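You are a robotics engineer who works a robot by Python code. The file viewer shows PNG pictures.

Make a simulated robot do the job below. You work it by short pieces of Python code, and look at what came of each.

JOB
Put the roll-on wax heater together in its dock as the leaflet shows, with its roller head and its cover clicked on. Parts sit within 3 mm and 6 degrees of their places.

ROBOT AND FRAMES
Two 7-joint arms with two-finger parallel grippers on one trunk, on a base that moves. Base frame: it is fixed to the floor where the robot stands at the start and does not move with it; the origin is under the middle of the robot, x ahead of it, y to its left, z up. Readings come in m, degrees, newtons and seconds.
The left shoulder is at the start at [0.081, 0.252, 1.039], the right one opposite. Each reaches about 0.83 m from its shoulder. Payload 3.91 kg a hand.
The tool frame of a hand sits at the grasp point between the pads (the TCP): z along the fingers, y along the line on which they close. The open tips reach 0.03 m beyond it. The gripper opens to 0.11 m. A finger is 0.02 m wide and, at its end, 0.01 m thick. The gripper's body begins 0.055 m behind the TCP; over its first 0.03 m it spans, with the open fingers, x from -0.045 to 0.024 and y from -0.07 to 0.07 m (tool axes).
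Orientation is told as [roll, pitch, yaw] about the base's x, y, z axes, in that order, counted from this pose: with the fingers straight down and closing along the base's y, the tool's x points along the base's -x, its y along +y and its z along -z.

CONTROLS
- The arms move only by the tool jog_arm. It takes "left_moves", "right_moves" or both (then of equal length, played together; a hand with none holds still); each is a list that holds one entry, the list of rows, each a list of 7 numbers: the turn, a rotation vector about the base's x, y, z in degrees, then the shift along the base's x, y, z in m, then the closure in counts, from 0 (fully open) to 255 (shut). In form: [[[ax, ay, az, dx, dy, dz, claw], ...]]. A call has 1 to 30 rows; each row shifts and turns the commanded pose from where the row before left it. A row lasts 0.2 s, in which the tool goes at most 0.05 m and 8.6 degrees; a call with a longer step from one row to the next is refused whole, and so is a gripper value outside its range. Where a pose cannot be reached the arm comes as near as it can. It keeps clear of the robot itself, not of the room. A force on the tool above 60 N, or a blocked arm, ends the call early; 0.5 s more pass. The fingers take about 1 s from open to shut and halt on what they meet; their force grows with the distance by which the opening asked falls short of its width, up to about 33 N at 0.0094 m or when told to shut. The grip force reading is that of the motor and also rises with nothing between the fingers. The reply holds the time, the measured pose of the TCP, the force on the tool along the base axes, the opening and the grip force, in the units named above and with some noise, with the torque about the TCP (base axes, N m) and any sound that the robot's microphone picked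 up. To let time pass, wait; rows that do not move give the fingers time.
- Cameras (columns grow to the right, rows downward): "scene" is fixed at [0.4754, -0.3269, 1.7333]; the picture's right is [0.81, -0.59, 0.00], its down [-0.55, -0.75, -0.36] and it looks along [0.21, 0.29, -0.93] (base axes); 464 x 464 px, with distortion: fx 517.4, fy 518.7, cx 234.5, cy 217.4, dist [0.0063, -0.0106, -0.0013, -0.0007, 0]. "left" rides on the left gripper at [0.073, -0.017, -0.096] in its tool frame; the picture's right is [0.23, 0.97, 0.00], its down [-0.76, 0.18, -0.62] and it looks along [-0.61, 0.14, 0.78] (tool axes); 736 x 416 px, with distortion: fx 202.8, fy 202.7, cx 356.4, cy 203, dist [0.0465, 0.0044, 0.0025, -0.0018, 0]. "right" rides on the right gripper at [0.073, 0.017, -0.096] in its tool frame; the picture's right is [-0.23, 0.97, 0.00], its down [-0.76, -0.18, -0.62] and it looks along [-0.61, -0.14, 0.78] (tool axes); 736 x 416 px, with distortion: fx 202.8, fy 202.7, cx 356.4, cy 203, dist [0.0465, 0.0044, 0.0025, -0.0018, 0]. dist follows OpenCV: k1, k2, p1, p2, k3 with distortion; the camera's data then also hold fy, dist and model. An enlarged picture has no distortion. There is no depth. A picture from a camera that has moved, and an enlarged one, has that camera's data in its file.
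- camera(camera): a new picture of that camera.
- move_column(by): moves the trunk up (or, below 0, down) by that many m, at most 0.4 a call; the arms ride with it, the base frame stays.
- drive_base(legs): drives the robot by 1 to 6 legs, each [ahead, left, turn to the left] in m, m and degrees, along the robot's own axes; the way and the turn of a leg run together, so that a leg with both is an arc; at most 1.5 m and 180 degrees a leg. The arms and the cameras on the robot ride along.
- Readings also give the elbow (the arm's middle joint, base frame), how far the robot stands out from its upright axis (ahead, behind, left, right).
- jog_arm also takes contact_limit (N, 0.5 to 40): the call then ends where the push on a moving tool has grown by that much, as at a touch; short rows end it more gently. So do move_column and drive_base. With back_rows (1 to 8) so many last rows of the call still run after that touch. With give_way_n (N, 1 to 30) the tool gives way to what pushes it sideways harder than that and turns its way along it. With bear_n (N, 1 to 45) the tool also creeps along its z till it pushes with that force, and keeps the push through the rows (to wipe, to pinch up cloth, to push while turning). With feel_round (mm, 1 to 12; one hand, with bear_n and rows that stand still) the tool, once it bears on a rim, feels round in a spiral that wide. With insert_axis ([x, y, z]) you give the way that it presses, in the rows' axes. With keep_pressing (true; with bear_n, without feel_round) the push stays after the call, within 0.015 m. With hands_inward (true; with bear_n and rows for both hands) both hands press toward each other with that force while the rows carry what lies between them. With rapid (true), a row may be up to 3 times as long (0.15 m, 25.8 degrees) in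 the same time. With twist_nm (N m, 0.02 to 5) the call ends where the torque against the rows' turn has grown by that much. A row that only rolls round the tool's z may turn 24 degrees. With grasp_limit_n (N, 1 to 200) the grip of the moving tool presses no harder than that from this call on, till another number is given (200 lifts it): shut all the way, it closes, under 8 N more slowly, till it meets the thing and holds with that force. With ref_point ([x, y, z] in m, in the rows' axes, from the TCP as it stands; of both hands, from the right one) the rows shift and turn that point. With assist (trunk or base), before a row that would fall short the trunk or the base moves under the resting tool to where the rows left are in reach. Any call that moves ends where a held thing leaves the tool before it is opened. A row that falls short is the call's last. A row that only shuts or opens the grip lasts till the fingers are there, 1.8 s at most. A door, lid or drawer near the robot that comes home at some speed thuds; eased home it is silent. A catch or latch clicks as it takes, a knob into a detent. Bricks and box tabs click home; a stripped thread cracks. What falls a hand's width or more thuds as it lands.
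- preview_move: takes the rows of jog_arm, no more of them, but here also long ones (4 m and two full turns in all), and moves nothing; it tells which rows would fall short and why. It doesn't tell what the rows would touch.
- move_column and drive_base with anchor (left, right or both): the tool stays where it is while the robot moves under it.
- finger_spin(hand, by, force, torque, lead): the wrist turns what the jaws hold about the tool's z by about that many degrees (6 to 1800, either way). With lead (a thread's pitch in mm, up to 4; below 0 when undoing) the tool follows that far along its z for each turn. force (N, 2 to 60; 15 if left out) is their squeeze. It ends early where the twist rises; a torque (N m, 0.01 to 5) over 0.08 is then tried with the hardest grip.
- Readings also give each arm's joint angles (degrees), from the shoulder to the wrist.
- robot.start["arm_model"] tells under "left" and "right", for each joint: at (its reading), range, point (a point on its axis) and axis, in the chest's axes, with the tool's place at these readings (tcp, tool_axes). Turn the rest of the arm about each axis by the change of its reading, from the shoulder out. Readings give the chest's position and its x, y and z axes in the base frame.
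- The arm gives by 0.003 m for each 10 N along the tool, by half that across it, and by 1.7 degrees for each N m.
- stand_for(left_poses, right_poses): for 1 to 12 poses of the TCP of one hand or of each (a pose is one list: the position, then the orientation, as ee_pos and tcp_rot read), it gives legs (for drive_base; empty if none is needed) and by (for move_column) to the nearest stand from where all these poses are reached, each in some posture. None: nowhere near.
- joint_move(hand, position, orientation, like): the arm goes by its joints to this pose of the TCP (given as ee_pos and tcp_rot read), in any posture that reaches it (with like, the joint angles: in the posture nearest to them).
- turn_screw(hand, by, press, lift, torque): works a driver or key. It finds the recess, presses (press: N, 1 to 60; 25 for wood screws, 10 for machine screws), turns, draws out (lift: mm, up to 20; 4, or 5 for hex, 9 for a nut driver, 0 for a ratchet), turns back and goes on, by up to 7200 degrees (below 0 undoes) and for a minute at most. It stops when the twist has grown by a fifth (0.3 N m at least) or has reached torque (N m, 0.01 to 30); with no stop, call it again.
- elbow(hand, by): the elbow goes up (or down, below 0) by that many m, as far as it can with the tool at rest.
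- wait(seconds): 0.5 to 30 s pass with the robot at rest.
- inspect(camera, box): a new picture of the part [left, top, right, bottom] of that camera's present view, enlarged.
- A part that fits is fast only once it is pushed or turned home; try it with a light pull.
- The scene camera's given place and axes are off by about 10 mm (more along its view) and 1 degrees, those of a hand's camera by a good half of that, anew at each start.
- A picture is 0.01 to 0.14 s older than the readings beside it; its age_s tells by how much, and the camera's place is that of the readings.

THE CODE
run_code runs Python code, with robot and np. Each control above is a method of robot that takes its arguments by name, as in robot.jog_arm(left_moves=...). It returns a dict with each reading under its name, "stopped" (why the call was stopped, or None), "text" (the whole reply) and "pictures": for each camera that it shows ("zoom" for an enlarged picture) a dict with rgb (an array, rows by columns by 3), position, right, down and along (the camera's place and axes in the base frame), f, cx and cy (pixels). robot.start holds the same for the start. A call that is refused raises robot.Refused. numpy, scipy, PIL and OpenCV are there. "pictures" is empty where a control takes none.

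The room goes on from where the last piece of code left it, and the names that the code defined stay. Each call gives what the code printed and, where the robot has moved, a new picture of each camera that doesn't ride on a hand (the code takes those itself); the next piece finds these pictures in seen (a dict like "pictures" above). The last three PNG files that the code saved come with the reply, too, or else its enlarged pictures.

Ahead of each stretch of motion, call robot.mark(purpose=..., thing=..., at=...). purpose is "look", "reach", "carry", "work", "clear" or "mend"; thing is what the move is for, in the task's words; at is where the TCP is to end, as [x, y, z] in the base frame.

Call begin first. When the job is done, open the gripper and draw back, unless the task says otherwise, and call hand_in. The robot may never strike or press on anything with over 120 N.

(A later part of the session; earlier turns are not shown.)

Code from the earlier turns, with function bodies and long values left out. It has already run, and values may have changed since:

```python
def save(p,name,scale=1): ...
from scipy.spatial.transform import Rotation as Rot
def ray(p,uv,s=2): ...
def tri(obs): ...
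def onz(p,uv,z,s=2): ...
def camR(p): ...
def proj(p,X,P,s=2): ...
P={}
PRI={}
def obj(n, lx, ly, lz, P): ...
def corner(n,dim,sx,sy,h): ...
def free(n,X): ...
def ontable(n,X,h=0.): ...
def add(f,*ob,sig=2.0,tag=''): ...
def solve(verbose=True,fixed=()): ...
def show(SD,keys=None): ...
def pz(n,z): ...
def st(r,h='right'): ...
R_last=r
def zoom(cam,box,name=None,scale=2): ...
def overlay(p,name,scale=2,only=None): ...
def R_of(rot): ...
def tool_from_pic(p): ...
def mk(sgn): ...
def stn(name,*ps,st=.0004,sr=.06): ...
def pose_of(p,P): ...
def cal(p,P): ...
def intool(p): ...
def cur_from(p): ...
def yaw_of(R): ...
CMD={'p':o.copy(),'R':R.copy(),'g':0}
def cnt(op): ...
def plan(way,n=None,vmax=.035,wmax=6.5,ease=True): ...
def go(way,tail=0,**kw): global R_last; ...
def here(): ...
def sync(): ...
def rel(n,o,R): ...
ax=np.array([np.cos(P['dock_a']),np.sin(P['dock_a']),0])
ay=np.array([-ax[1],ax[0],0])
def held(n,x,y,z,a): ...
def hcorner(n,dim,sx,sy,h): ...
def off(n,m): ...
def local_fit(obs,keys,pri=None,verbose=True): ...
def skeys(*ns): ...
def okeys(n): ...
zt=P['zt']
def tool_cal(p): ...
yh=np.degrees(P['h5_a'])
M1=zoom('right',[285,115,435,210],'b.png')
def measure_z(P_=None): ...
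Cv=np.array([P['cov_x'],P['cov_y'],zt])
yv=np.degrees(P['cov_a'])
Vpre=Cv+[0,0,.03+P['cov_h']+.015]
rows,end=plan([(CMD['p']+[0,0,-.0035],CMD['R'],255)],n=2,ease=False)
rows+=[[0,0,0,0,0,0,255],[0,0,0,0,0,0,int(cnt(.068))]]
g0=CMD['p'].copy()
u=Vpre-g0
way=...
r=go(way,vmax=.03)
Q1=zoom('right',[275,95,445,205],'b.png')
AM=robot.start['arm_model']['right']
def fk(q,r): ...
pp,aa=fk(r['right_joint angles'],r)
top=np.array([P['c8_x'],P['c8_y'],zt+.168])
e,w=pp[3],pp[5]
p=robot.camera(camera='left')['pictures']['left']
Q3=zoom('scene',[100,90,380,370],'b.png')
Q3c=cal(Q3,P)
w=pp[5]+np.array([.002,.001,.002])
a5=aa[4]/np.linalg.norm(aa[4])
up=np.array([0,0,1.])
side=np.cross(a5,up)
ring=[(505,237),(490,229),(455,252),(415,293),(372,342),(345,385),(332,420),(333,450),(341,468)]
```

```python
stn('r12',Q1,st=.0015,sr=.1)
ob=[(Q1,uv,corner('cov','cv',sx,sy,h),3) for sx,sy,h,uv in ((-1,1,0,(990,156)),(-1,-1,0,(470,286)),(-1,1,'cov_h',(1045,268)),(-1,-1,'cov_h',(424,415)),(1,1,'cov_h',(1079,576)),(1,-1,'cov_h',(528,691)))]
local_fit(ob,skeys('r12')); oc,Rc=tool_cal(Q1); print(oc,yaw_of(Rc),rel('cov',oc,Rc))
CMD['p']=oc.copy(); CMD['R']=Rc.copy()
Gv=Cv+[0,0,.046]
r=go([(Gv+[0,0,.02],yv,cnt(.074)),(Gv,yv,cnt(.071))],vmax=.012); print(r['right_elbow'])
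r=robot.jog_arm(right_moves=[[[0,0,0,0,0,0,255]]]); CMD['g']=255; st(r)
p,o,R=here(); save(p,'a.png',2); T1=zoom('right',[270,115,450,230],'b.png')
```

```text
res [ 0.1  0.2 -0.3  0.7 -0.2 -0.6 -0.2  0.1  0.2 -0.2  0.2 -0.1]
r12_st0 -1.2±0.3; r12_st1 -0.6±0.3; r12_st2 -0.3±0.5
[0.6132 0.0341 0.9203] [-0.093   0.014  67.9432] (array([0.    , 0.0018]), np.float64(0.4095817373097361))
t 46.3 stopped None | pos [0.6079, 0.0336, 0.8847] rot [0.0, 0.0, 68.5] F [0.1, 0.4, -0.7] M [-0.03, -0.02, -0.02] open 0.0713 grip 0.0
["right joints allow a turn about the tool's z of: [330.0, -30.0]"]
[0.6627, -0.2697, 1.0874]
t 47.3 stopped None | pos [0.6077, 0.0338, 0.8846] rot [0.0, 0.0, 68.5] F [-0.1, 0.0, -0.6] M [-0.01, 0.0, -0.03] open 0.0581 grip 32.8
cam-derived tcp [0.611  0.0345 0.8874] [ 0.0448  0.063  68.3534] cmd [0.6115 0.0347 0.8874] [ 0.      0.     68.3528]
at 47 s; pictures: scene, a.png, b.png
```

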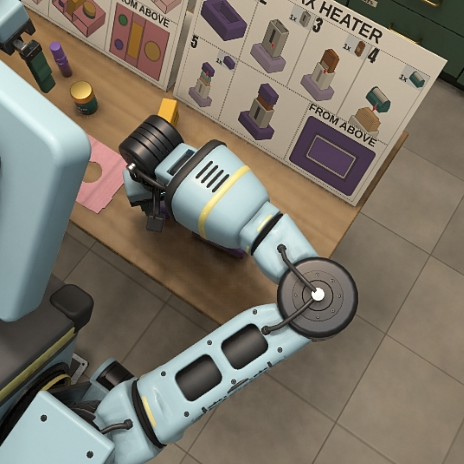

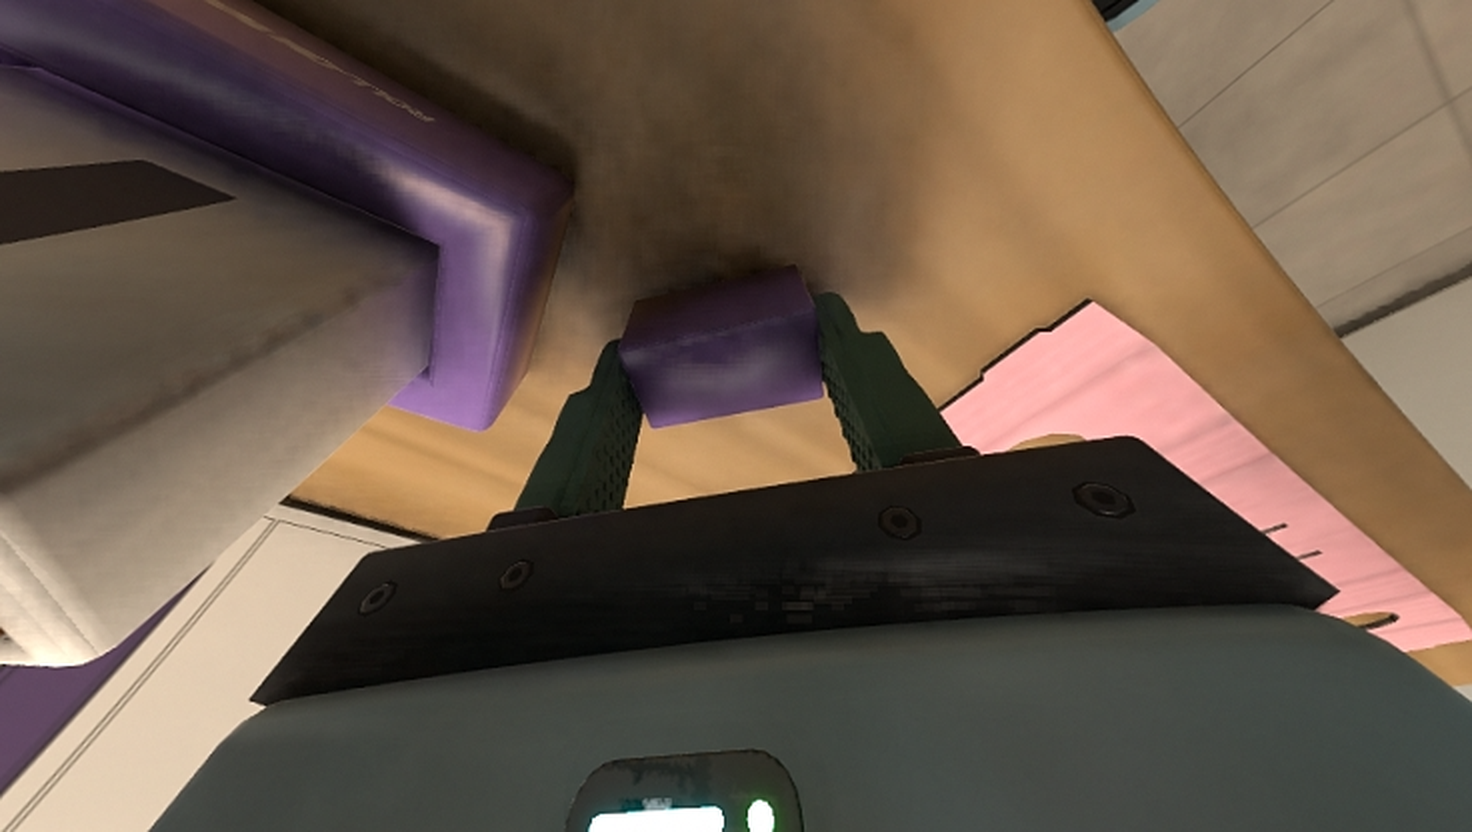

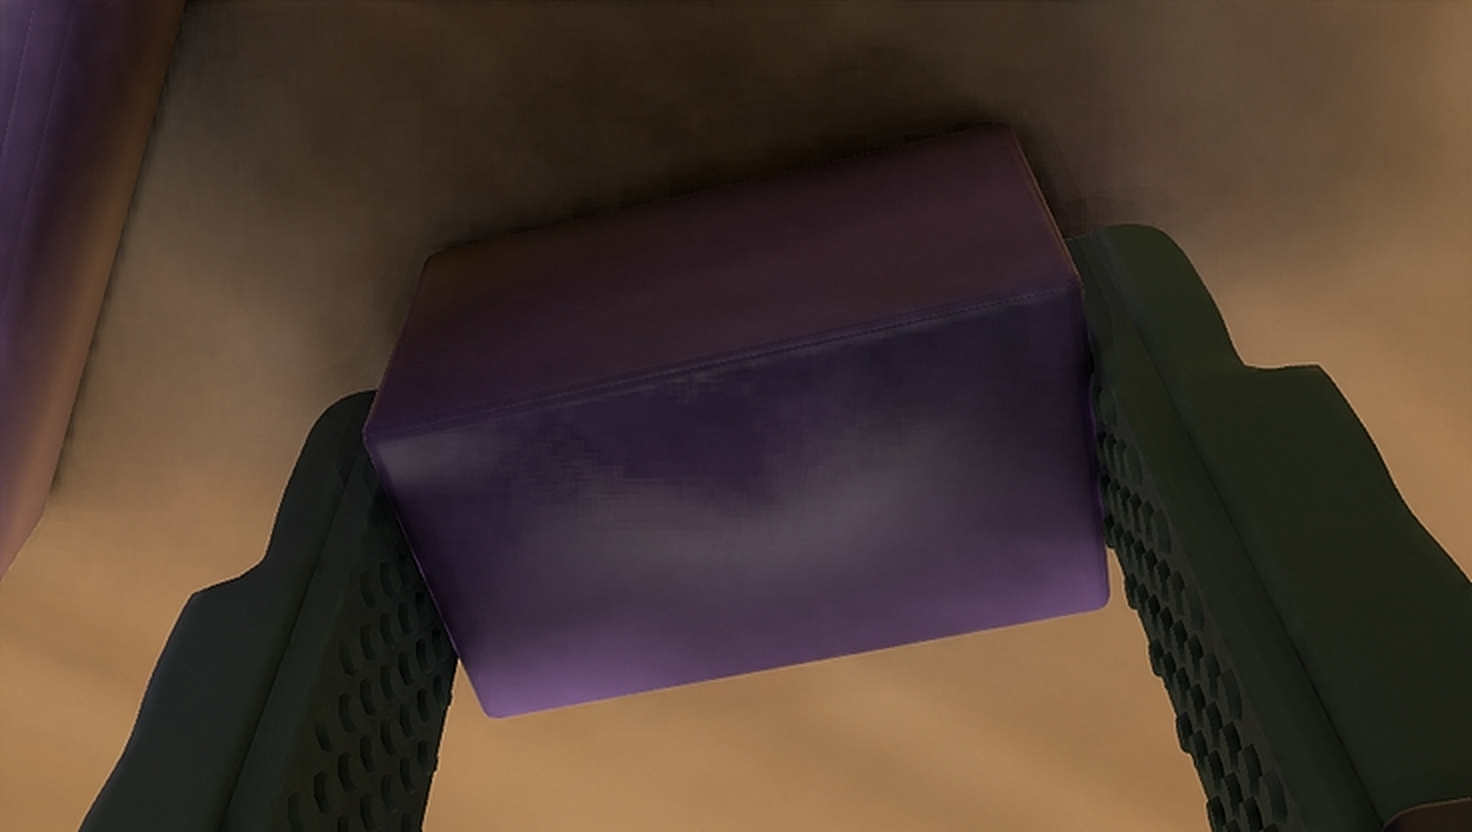

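```python
Mc=cal(M1,P); a_=P['rol_a']; ex=np.array([np.cos(a_),np.sin(a_),0]); c0_=obj('rol',0,0,0,P); L=[]
for uv in ((740,522),(780,747)):
    o_,d_=ray(Mc,uv); o2=np.array([(o_-c0_)@ex,o_[2]-zt]); d2=np.array([d_@ex,d_[2]]); d2/=np.linalg.norm(d2); n2=np.array([-d2[1],d2[0]]); L.append((n2,n2@o2))
A=np.array([[L[0][0][1],-1],[L[1][0][1],1]]); zc,rad=np.linalg.solve(A,[L[0][1],L[1][1]]); print('roller centre,radius',zc,rad); rtop=zc+abs(rad)
stn('r13',T1,st=.0015,sr=.1)
cvpts=((-1,1,0,(1012,122)),(-1,-1,0,(428,257)),(-1,1,'cov_h',(1083,283)),(-1,-1,'cov_h',(360,438)),(1,1,'cov_h',(1111,607)),(1,-1,'cov_h',(487,721)))
local_fit([(T1,uv,corner('cov','cv',sx,sy,h),3) for sx,sy,h,uv in cvpts],skeys('r13')); oc,Rc=tool_cal(T1); d,da=rel('cov',oc,Rc); print(oc,yaw_of(Rc),d,da)
CMD['p']=oc.copy(); CMD['R']=Rc.copy(); zvg=oc[2]
Qk=np.array([.6788,-.0557]); yq=27.5; shoulder=P['c8_z']+P['cart_h']
hov=np.array([*Qk,oc[2]+shoulder+rtop+.006])-ax*d[0]-ay*d[1]; H=hov[2]-oc[2]; print(hov,H)
g0=oc.copy(); u=(hov-g0); u[2]=0
way=[(g0+[0,0,.10],yv-1,255),(g0+u*.08+[0,0,H-.015],yv-14,255),(g0+u*.35+[0,0,H+.013],yv-24,255),(g0+u*.8+[0,0,H+.013],yq-da+3,255),(hov,yq-da,255)]
rows,_=plan(way,vmax=.03); pv=robot.preview_move(right_moves=[rows])['text']; print(pv)
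if pv.startswith('every') and .025<rtop<.037:
    robot.mark(purpose='carry',thing='cover',at=[*Qk,oc[2]+shoulder])
    r=go(way,vmax=.03)
    p,o,R=here(); U1=zoom('right',[275,75,445,205],'a.png'); U2=zoom('left',[0,30,160,120],'b.png'); U3=zoom('scene',[189,150,266,237],'c.png')
```

```text
roller centre,radius 0.024289482429467445 0.007968972933936221
res [-0.4  0.7 -0.7  1.1 -0.1 -1.1  0.3 -0.8  0.4  0.2  0.3  0.2]
r13_st0 -0.5±0.3; r13_st1 -0.7±0.3; r13_st2 0.1±0.4
[0.6112 0.0339 0.8869] [ 0.0106  0.0373 68.3721] [ 0.0009 -0.    ] -0.019297414042924288
[ 0.678  -0.0561  1.0621] 0.17519384579123476
every row is in reach
t 50.4 stopped None | pos [0.6765, -0.0571, 1.0601] rot [-0.1, 0.3, 27.9] F [-0.3, -0.3, -0.3] M [0.0, 0.0, -0.01] open 0.0581 grip 33.1
["right joints allow a turn about the tool's z of: [300.0, -50.0]"]
cam-derived tcp [ 0.6774 -0.0558  1.0627] [-0.2011  0.3024 27.8556] cmd [ 0.678  -0.0561  1.0621] [ 0.      0.     27.5193]
at 50 s; pictures: scene, a.png, b.png, c.png
```

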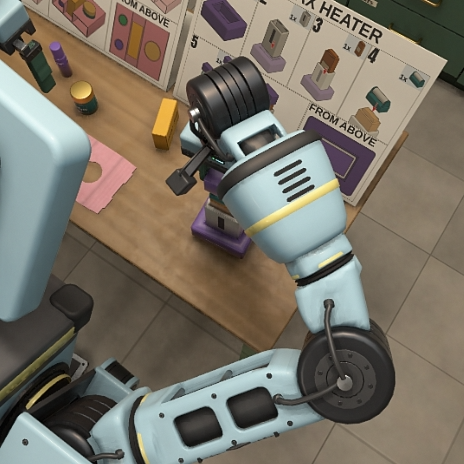

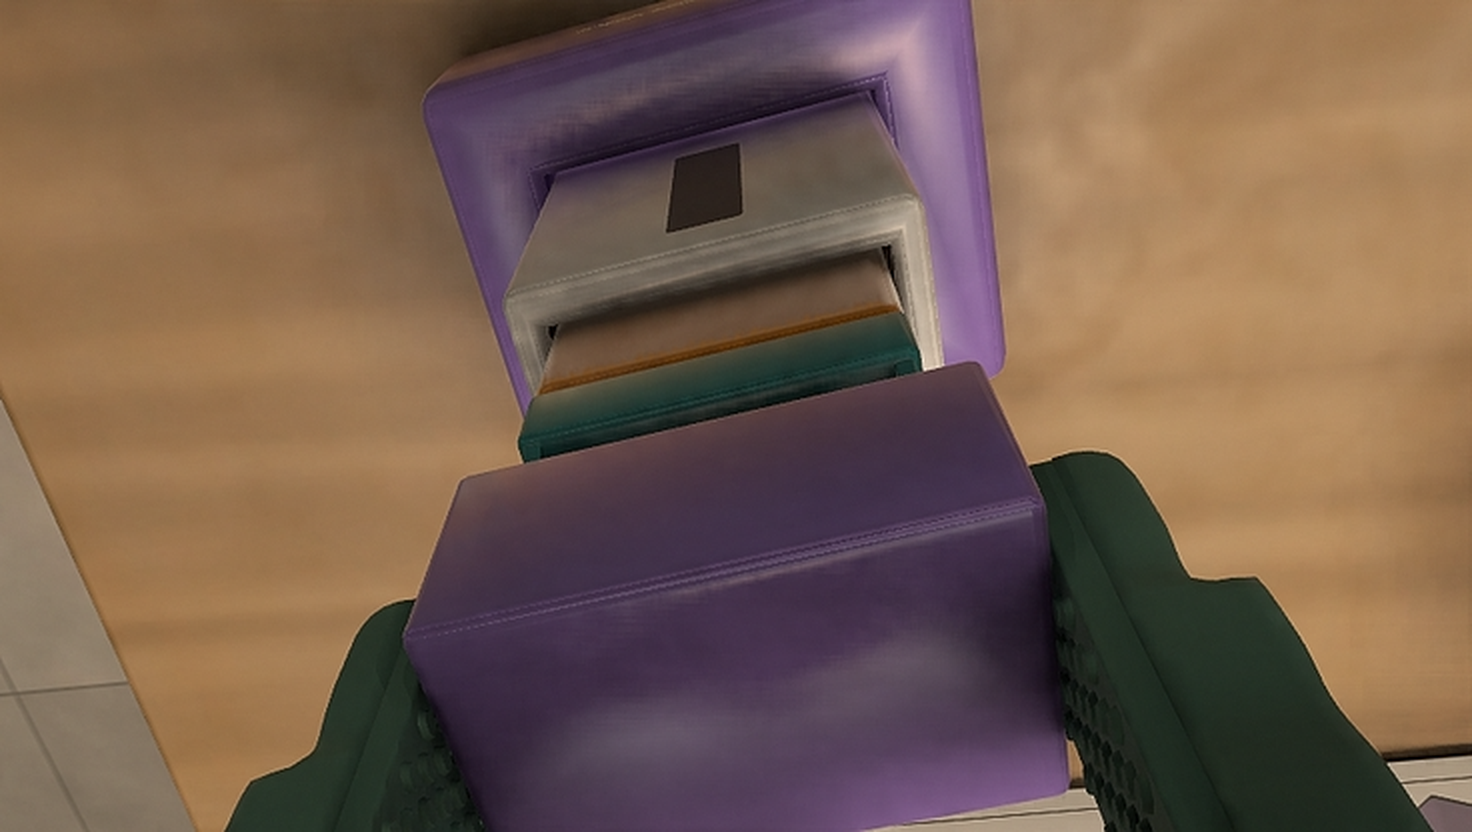

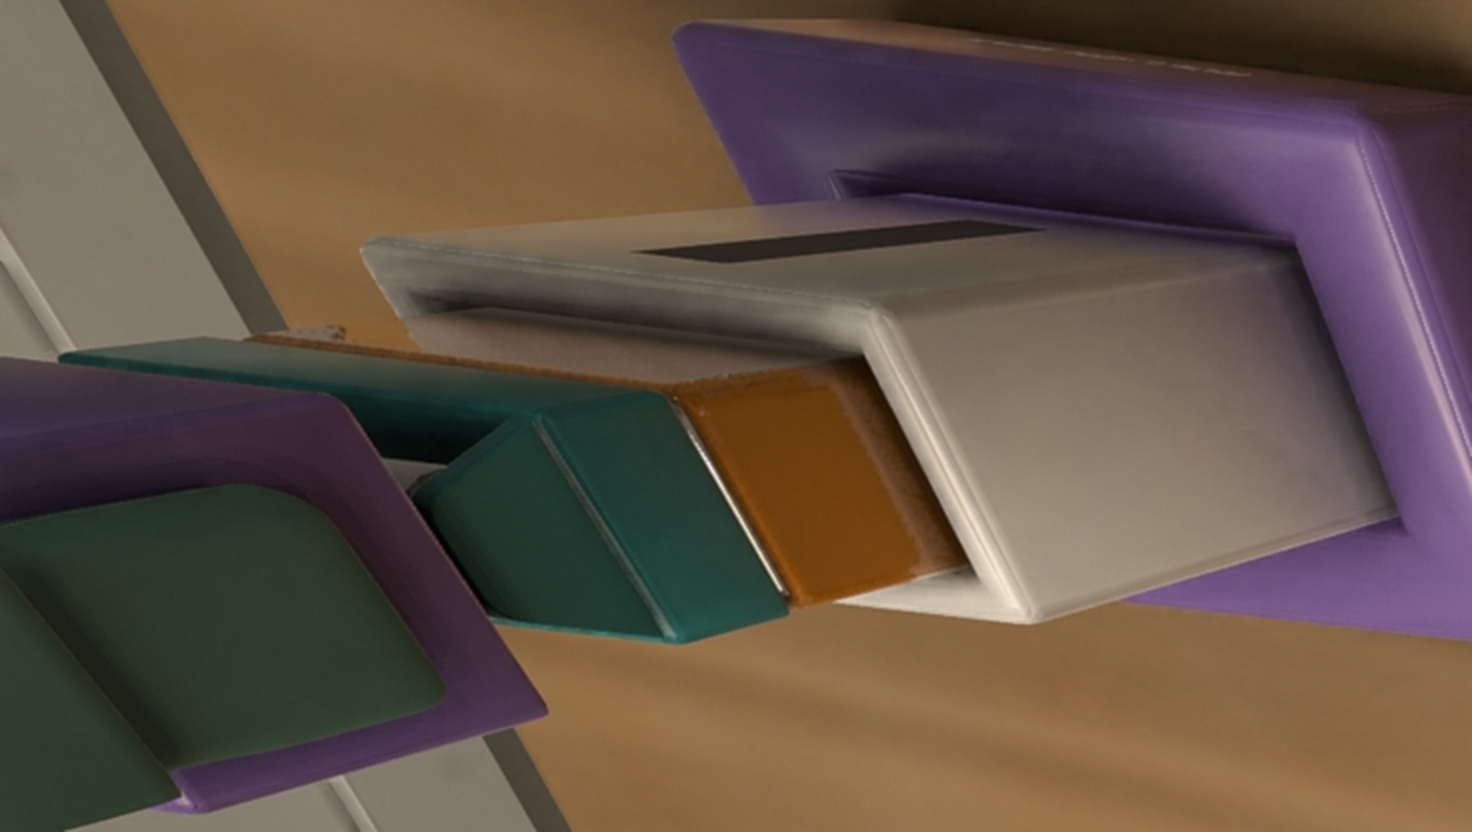

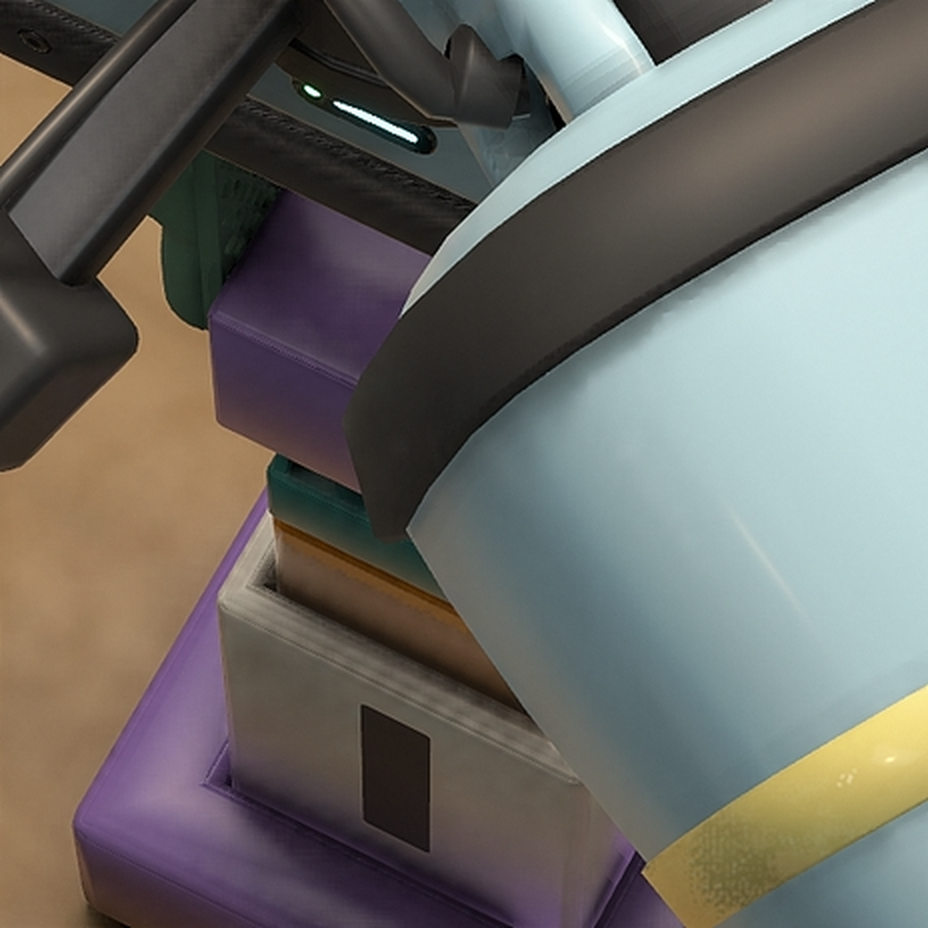

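```python
stn('r14',U1,st=.0015,sr=.1); stn('l14',U2,st=.001,sr=.1)
held('v',.6788,-.0557,.175,np.radians(27.5)); PRI['v_tx']=(0,.005);PRI['v_ty']=(0,.005)
held('q2',.6788,-.0557,.137,np.radians(27.5)); PRI['q2_tx']=(0,.005);PRI['q2_ty']=(0,.005)
ob=[(U1,uv,hcorner('v','cv',sx,sy,h),3) for sx,sy,h,uv in ((-1,1,0,(981,360)),(-1,-1,0,(461,479)),(-1,1,'cov_h',(1046,499)),(-1,-1,'cov_h',(401,637)),(1,1,'cov_h',(1071,791)))]
ob+=[(U1,uv,hcorner('h5','win',-1,sy,h),1.2) for sy,h,uv in ((1,'win_0',(739,143)),(-1,'win_0',(676,158)),(1,'win_1',(742,214)),(-1,'win_1',(666,233)))]
ob+=[(U1,(886,72),corner('dock','dki',-1,1,'dock_h'),2.5),(U1,(529,171),corner('dock','dki',-1,-1,'dock_h'),2.5)]
ob+=[(U1,uv,hcorner('q2',*a_),s) for uv,a_,s in [((903,311),('ro',-1,1,0),3),((534,396),('ro',-1,-1,0),3),((894,362),('cki',-1,1,'rol_h'),2),((540,443),('cki',-1,-1,'rol_h'),2)]]
ob+=[(U2,uv,hcorner('h5','ho',sx,sy,'heat_h'),4) for sx,sy,uv in ((-1,1,(874,306)),(1,1,(1034,630)),(-1,-1,(351,244)))]
ob+=[(U2,(829,170),corner('dock','dki',-1,-1,'dock_h'),3),(U2,(665,392),hcorner('q2','ro',-1,1,0),3),(U2,(793,614),hcorner('q2','ro',1,1,0),3),(U2,(204,336),hcorner('q2','ro',-1,-1,0),8),(U2,(530,417),hcorner('q2','cko',-1,1,'rol_h'),4),(U2,(50,357),hcorner('q2','ro',-1,-1,'rol_h'),5),(U2,(678,646),hcorner('q2','ro',1,1,'rol_h'),4)]
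ob+=[(U2,(340,395),hcorner('v','cv',-1,1,0),3),(U2,(551,714),hcorner('v','cv',1,1,0),3),(U2,(192,817),hcorner('v','cv',1,1,'cov_h'),4)]
ob+=[(U3,(216,421),hcorner('v','cv',-1,1,0),2.5),(U3,(208,313),hcorner('v','cv',-1,1,'cov_h'),2.5),(U3,(269,514),hcorner('q2','ro',-1,1,0),3)]
local_fit(ob,okeys('v')+okeys('q2')+skeys('r14','l14')); off('q2','h5'); dd=off('v','q2'); oc,Rc=tool_cal(U1); print(oc,yaw_of(Rc))
```

```text
res [ 0.3  0.2 -0.1  0.5 -0.5 -0.2  0.2 -0.6 -0.2  0.1 -0.  -0.5  0.4  0.3 -0.1 -0.   0.5 -0.4 -0.   1.8 -0.  -0.3  0.4 -0.8 -1.7  0.4  0.2  0.  -0.2
  0.5 -0.  -0.   0.  -1.2  0.  -1.  -0.2  0.7  0.5  0.   0.1 -0.5  0.3  0.2  0.6  1.2 -0.6 -0.3 -0.5 -0.8 -1.1  1.5 -0.6  0.6  1.8 -1.  -0.6 -0.2
 -0.7  0.7 -0.3 -0.3]
v_x 677.4±0.2; v_y -54.9±0.2; v_z 174.5±0.3; v_a 27.72°±0.28; v_tx 1.7±3.8; v_ty -1.2±4.1; q2_x 679.2±0.2; q2_y -55.6±0.2; q2_z 137.3±0.3; q2_a 27.71°±0.29; q2_tx -0.5±4.6; q2_ty -2.7±4.4; r14_st0 0.6±0.3; r14_st1 -0.9±0.3; r14_st2 0.3±0.5; l14_st0 -0.6±0.8; l14_st1 0.1±0.6; l14_st2 0.2±0.7
q2 rel h5 depth,left mm [ 0.218  -0.4843] yaw 0.27712100614200225
v rel q2 depth,left mm [-1.3212  1.4748] yaw 0.011507488055200753
[ 0.6767 -0.0552  1.0619] [-0.1378  0.274  27.8384]
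at 50 s; pictures: none, as the robot has not moved
```

```python
CMD['p']=oc.copy(); CMD['R']=Rc.copy(); z0=oc[2]; zr0=R_last['right_ee_pos'][2]
c1=oc-np.array([*dd,0]); Rt=R_of([0,0,27.75])
r=go([(c1+[0,0,-.004],Rt,255),(c1+[0,0,-.042],Rt,255)],vmax=.0035,ease=False,contact_limit=6)
o=measure_z(); print('travel',z0-o[2],zr0-r['right_ee_pos'][2]); V1=zoom('right',[275,75,445,205],'a.png'); V2=zoom('left',[0,30,160,120],'b.png')
```

```text
t 53.7 stopped stopped in row 13 (right hand): the force on the tool changed by as much as was asked; the commanded pose now lies on the row's line, as far along as the tool got | pos [0.6767, -0.0555, 1.0249] rot [-0.1, -0.2, 27.4] F [0.0, -0.1, 0.2] M [-0.05, 0.0, 0.01] open 0.0581 grip 32.9
["right joints allow a turn about the tool's z of: [300.0, -50.0]", 'heard: snap', "stopped in row 13 (right hand): the force on the tool changed by as much as was asked; the commanded pose now lies on the row's line, as far along as the tool got"]
cam-derived tcp [ 0.6774 -0.0544  1.0253] [ 0.186  -0.1382 27.3899] cmd [ 0.6786 -0.0559  1.0199] [ 0.    0.   27.75]
travel 0.0365745691953685 0.03520000000000012
at 54 s; pictures: scene, a.png, b.png
```

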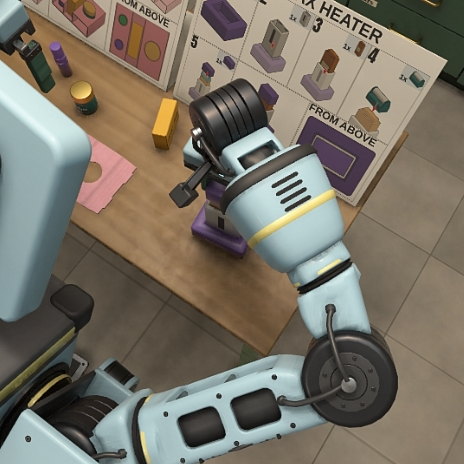

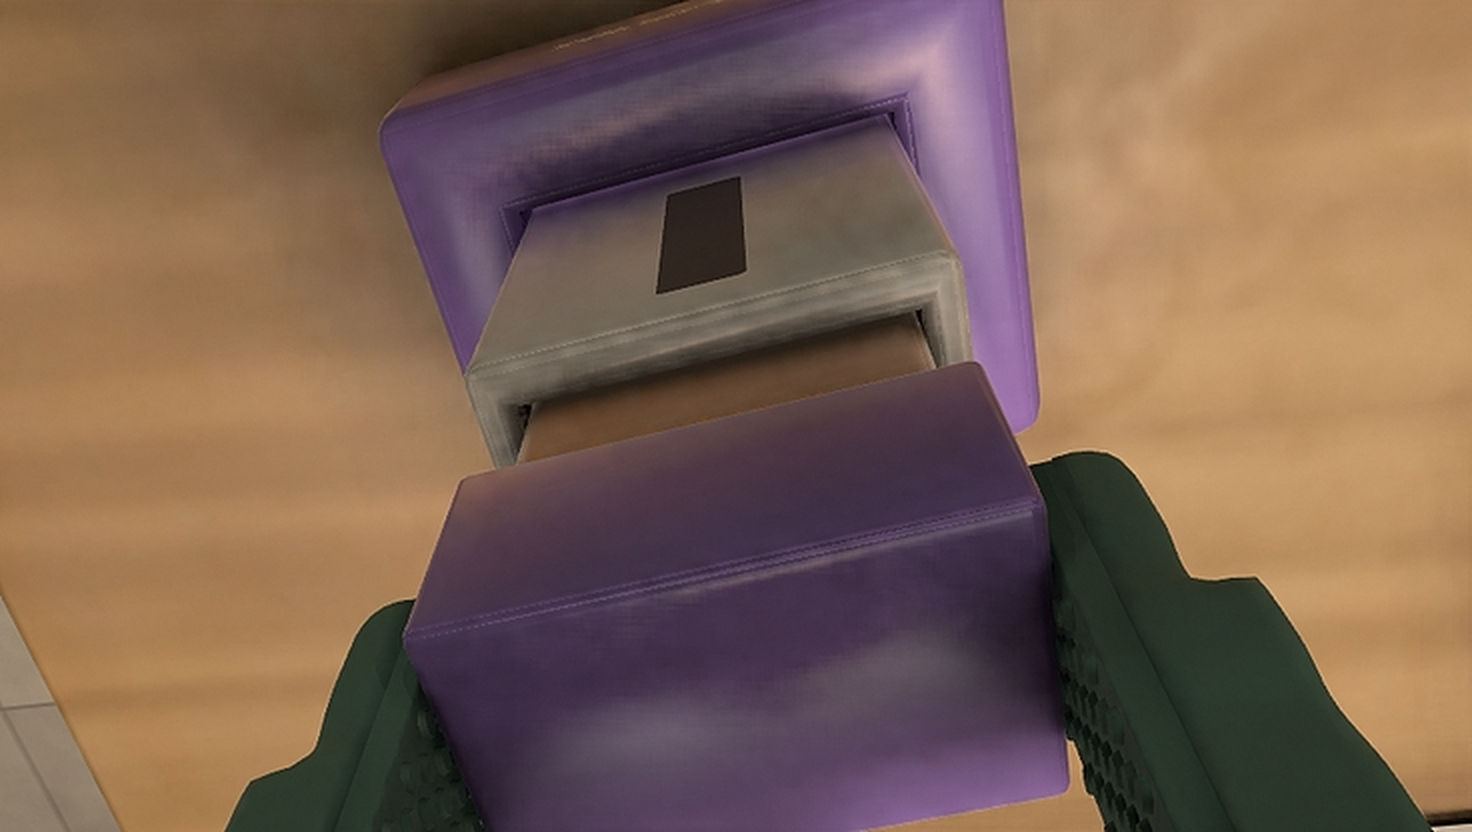

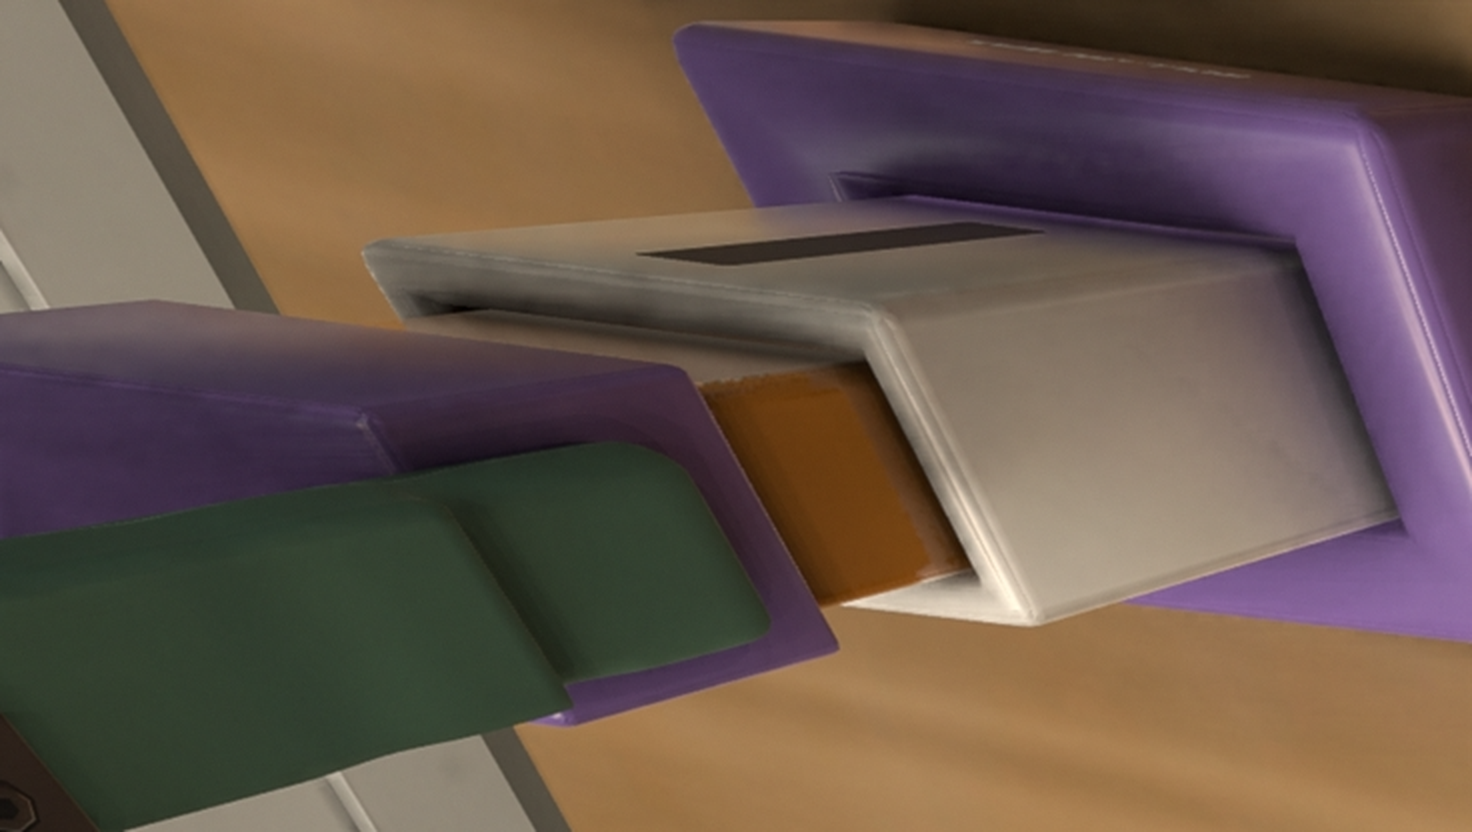

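```python
CMD['p']=np.array([c1[0],c1[1],1.0255])
robot.mark(purpose='work',thing='cover',at=[c1[0],c1[1],1.025])
r=go([(CMD['p']+[0,0,-.012],Rt,255)],vmax=.002,ease=False,contact_limit=18)
o=measure_z(); print('travel',z0-o[2],zr0-r['right_ee_pos'][2]); V3=zoom('right',[275,75,445,205],'a.png'); V4=zoom('left',[0,30,160,120],'b.png')
```

```text
t 55.5 stopped stopped in row 7 (right hand): the force on the tool changed by as much as was asked; the commanded pose now lies on the row's line, as far along as the tool got | pos [0.677, -0.0574, 1.024] rot [0.1, -0.6, 27.4] F [-0.1, 0.6, 3.1] M [-0.02, 0.06, 0.03] open 0.0581 grip 33.0
["right joints allow a turn about the tool's z of: [300.0, -50.0]", "stopped in row 7 (right hand): the force on the tool changed by as much as was asked; the commanded pose now lies on the row's line, as far along as the tool got"]
cam-derived tcp [ 0.678  -0.0561  1.0257] [ 0.0247 -0.7016 27.4033] cmd [ 0.6786 -0.0559  1.0135] [ 0.    0.   27.75]
travel 0.03620255038172293 0.03610000000000002
at 55 s; pictures: scene, a.png, b.png
```

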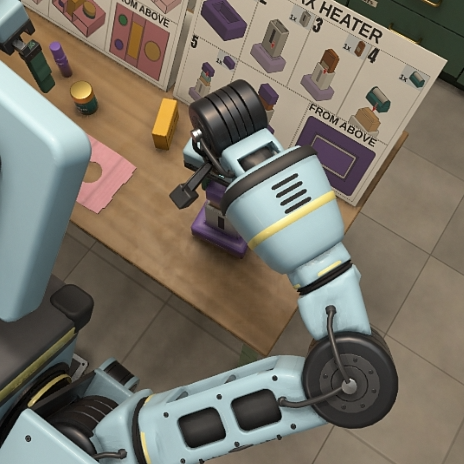

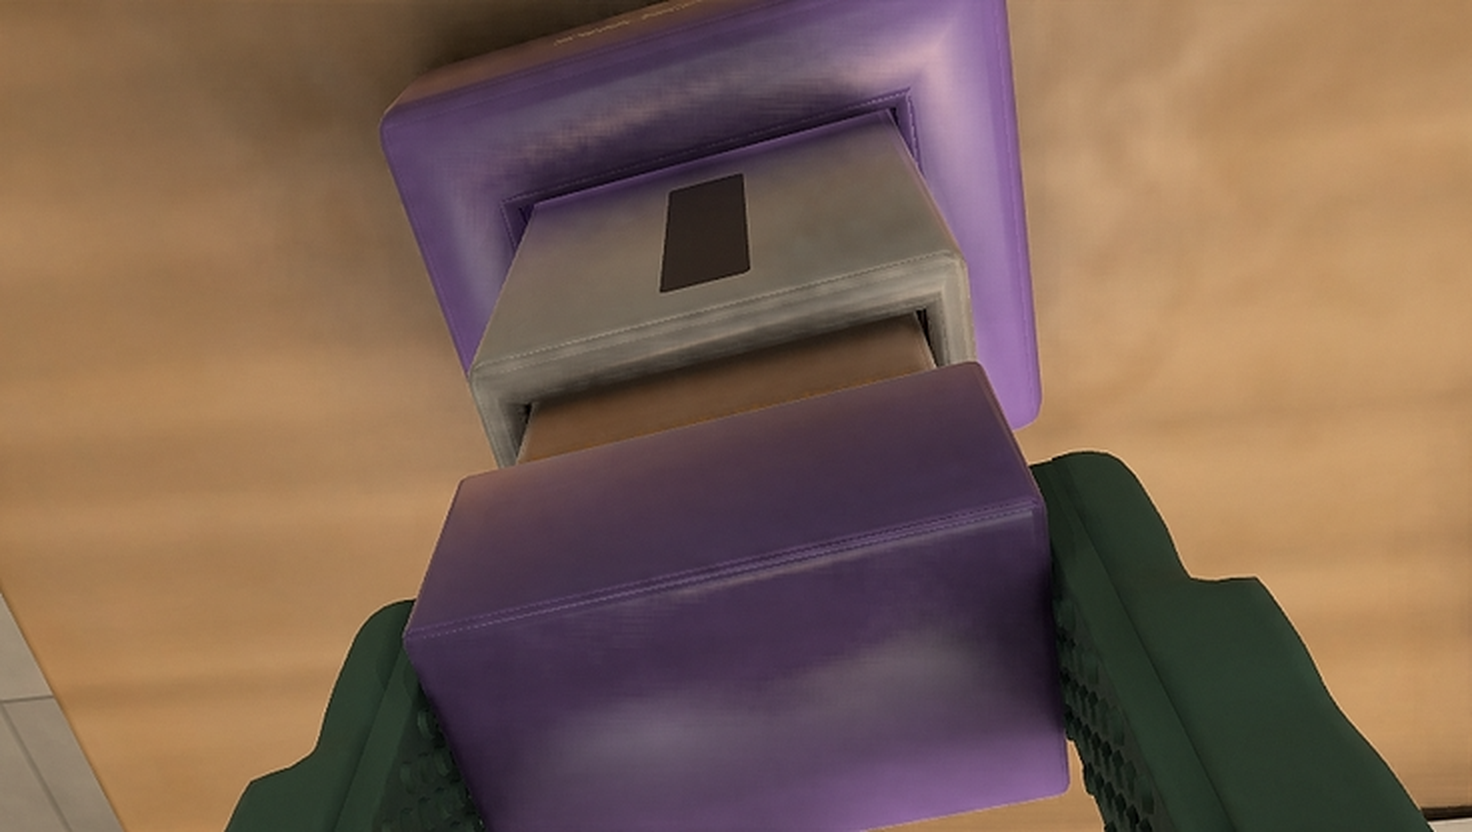

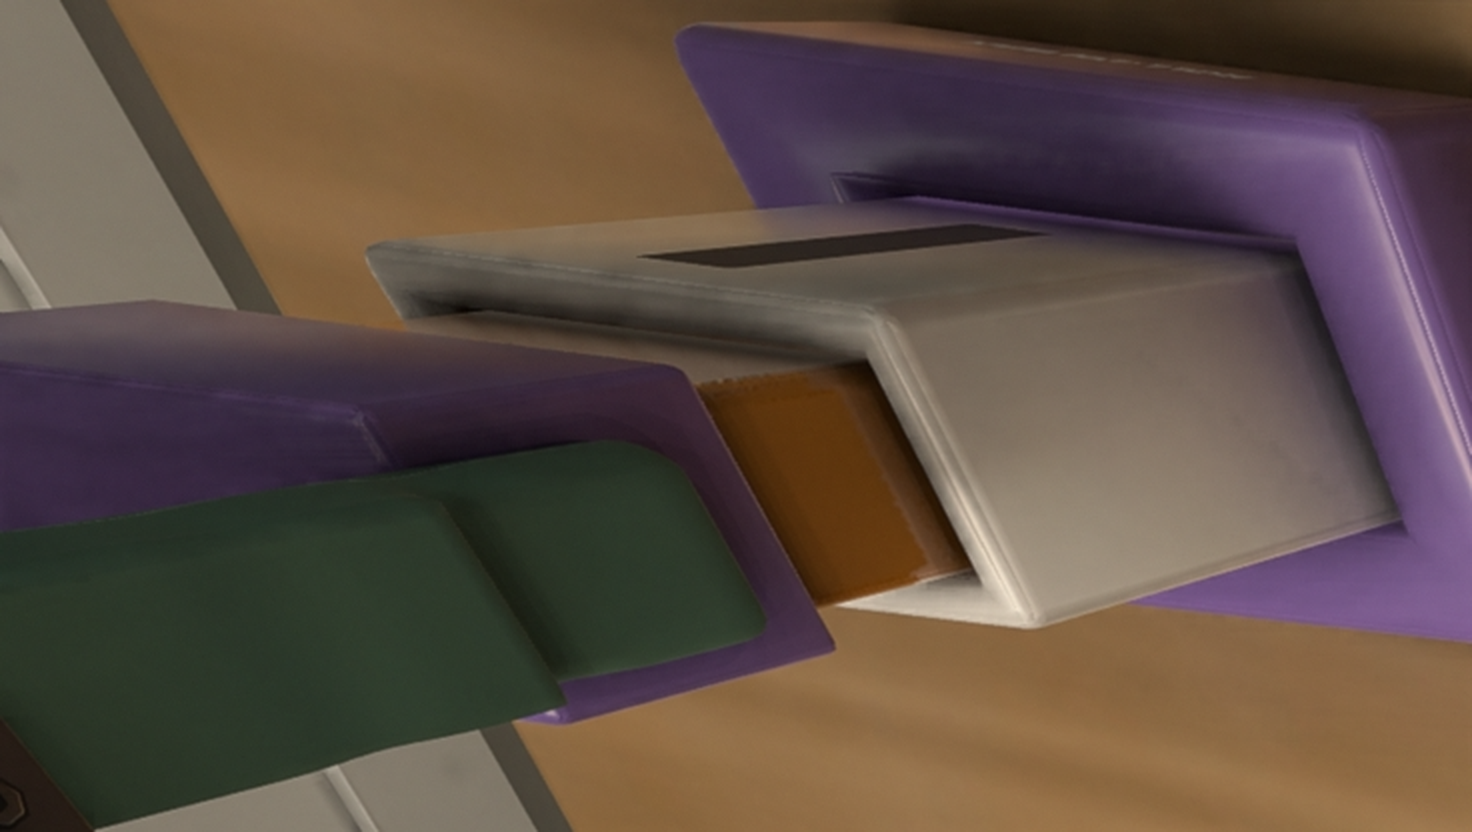

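```python
CMD['p']=np.array([c1[0],c1[1],1.025])
r=go([(CMD['p']+[0,0,.009],Rt,255)],n=4,ease=False,tail=2)
o=measure_z(); print('travel',z0-o[2],zr0-r['right_ee_pos'][2]); V5=zoom('right',[275,75,445,205],'a.png'); V6=zoom('left',[0,30,160,120],'b.png'); V7=zoom('scene',[189,160,266,237],'c.png')
```

```text
t 56.9 stopped None | pos [0.6772, -0.0573, 1.0305] rot [0.1, -0.4, 27.5] F [-0.2, -0.1, -1.4] M [-0.03, 0.04, 0.03] open 0.0581 grip 33.0
["right joints allow a turn about the tool's z of: [300.0, -50.0]"]
cam-derived tcp [ 0.6786 -0.0561  1.0342] [ 0.1232 -0.2114 27.3961] cmd [ 0.6786 -0.0559  1.034 ] [ 0.    0.   27.75]
travel 0.027662571329533092 0.02960000000000007
at 57 s; pictures: scene, a.png, b.png, c.png
```

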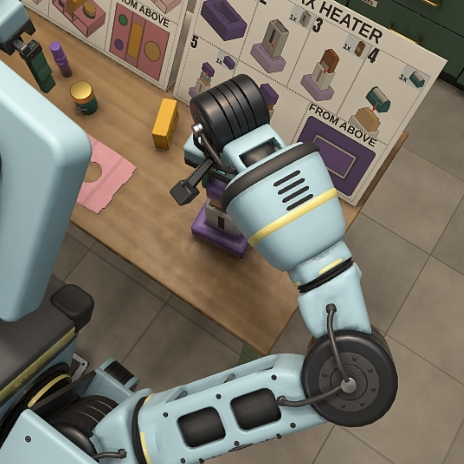

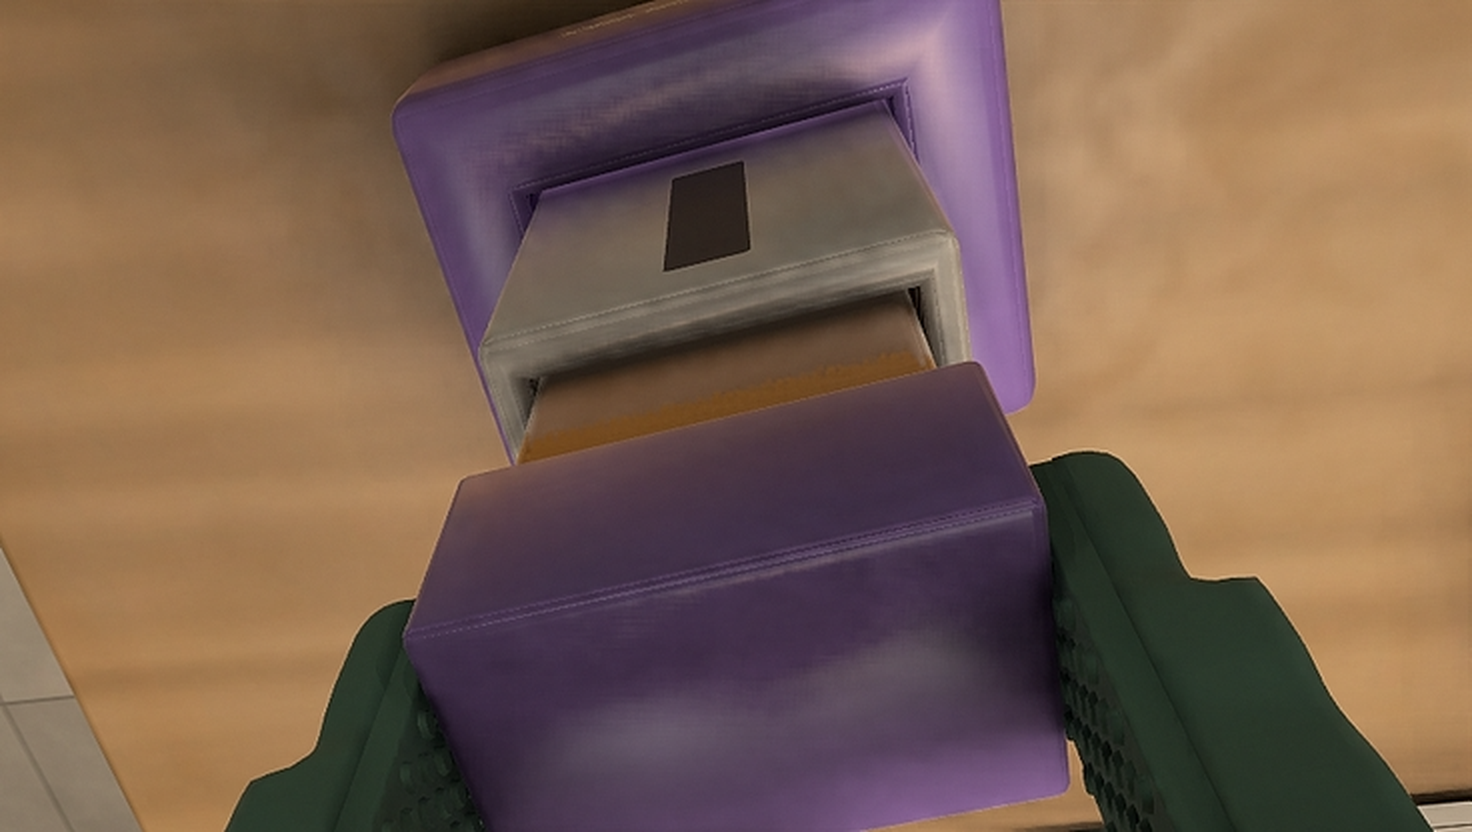

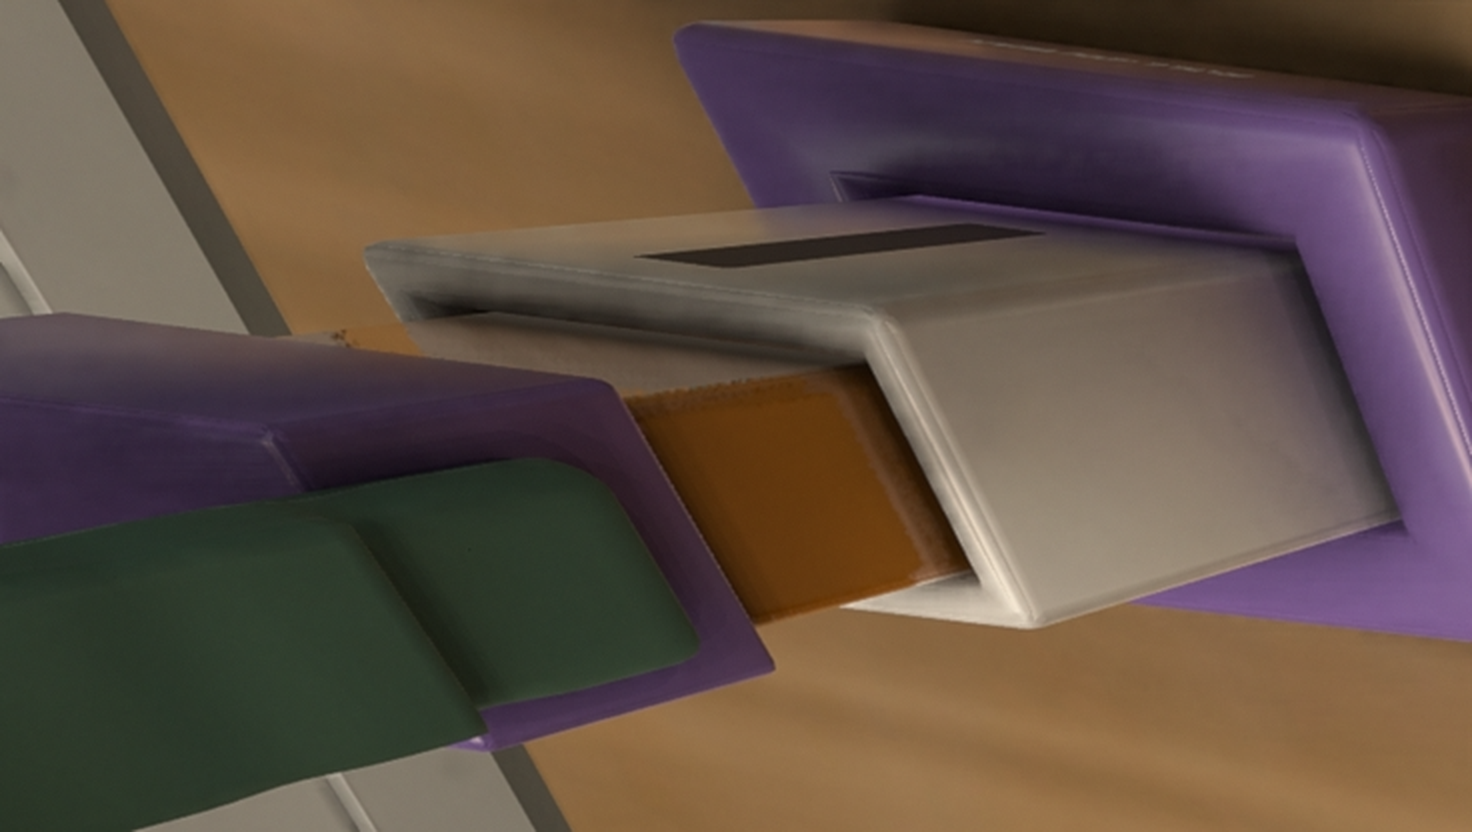

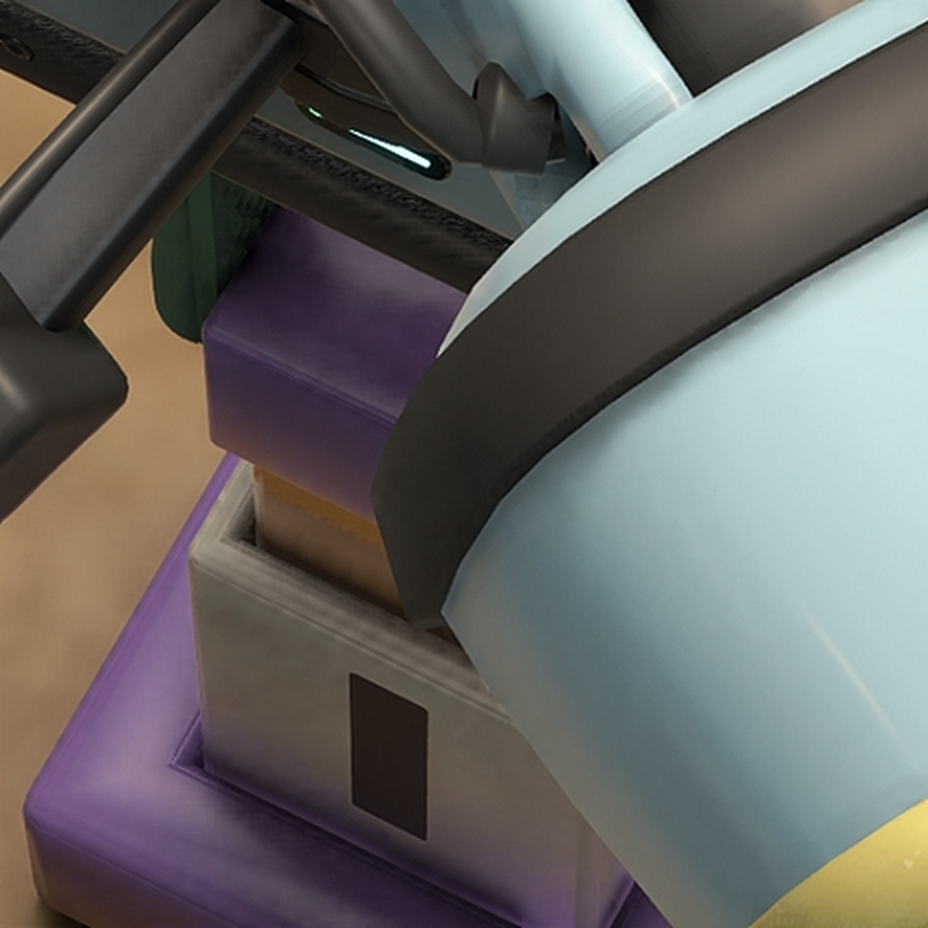

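```python
r=go([(CMD['p']+[0,0,-.012],Rt,255)],n=5,ease=False,contact_limit=4)
if r['stopped']: CMD['p'][2]=1.0255
robot.mark(purpose='clear',thing='cover',at=[.66,-.29,1.09])
r=robot.jog_arm(right_moves=[[[0,0,0,0,0,0,int(cnt(.078))]]]); CMD['g']=cnt(.078); st(r)
g0=CMD['p'].copy()
way=[(g0+[0,0,.04],27,cnt(.085)),(g0+[-.003,-.025,.06],26,cnt(.10)),(np.array([.66,-.29,1.09]),21,0)]
rows,_=plan(way); pv=robot.preview_move(right_moves=[rows])['text']; print(pv)
if pv.startswith('every'):
    r=go(way)
    W1=zoom('scene',[185,165,275,260],'a.png'); W2=zoom('left',[0,0,260,147],'b.png'); p=robot.camera(camera='right')['pictures']['right']; save(p,'c.png',2)
```

```text
t 58.5 stopped stopped in row 5 (right hand): the force on the tool changed by as much as was asked; the commanded pose now lies on the row's line, as far along as the tool got | pos [0.6768, -0.0569, 1.0243] rot [0.1, -0.4, 27.4] F [0.1, 0.8, 0.1] M [0.0, 0.04, -0.01] open 0.0581 grip 32.9
["right joints allow a turn about the tool's z of: [300.0, -50.0]", "stopped in row 5 (right hand): the force on the tool changed by as much as was asked; the commanded pose now lies on the row's line, as far along as the tool got"]
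t 59.0 stopped None | pos [0.6768, -0.0569, 1.0243] rot [0.1, -0.4, 27.4] F [0.2, 0.6, 0.0] M [0.01, -0.04, 0.0] open 0.0782 grip 0.1
right hand would fall short: row 10, 11 (row 10: joint 1, 6 at its end (1 is at the shoulder); short by 0.021 m and 1.0 degrees; another posture of the arm reaches the last pose; with assist the robot looks for a place from which the rows are in reach)
at 59 s; pictures: scene
```

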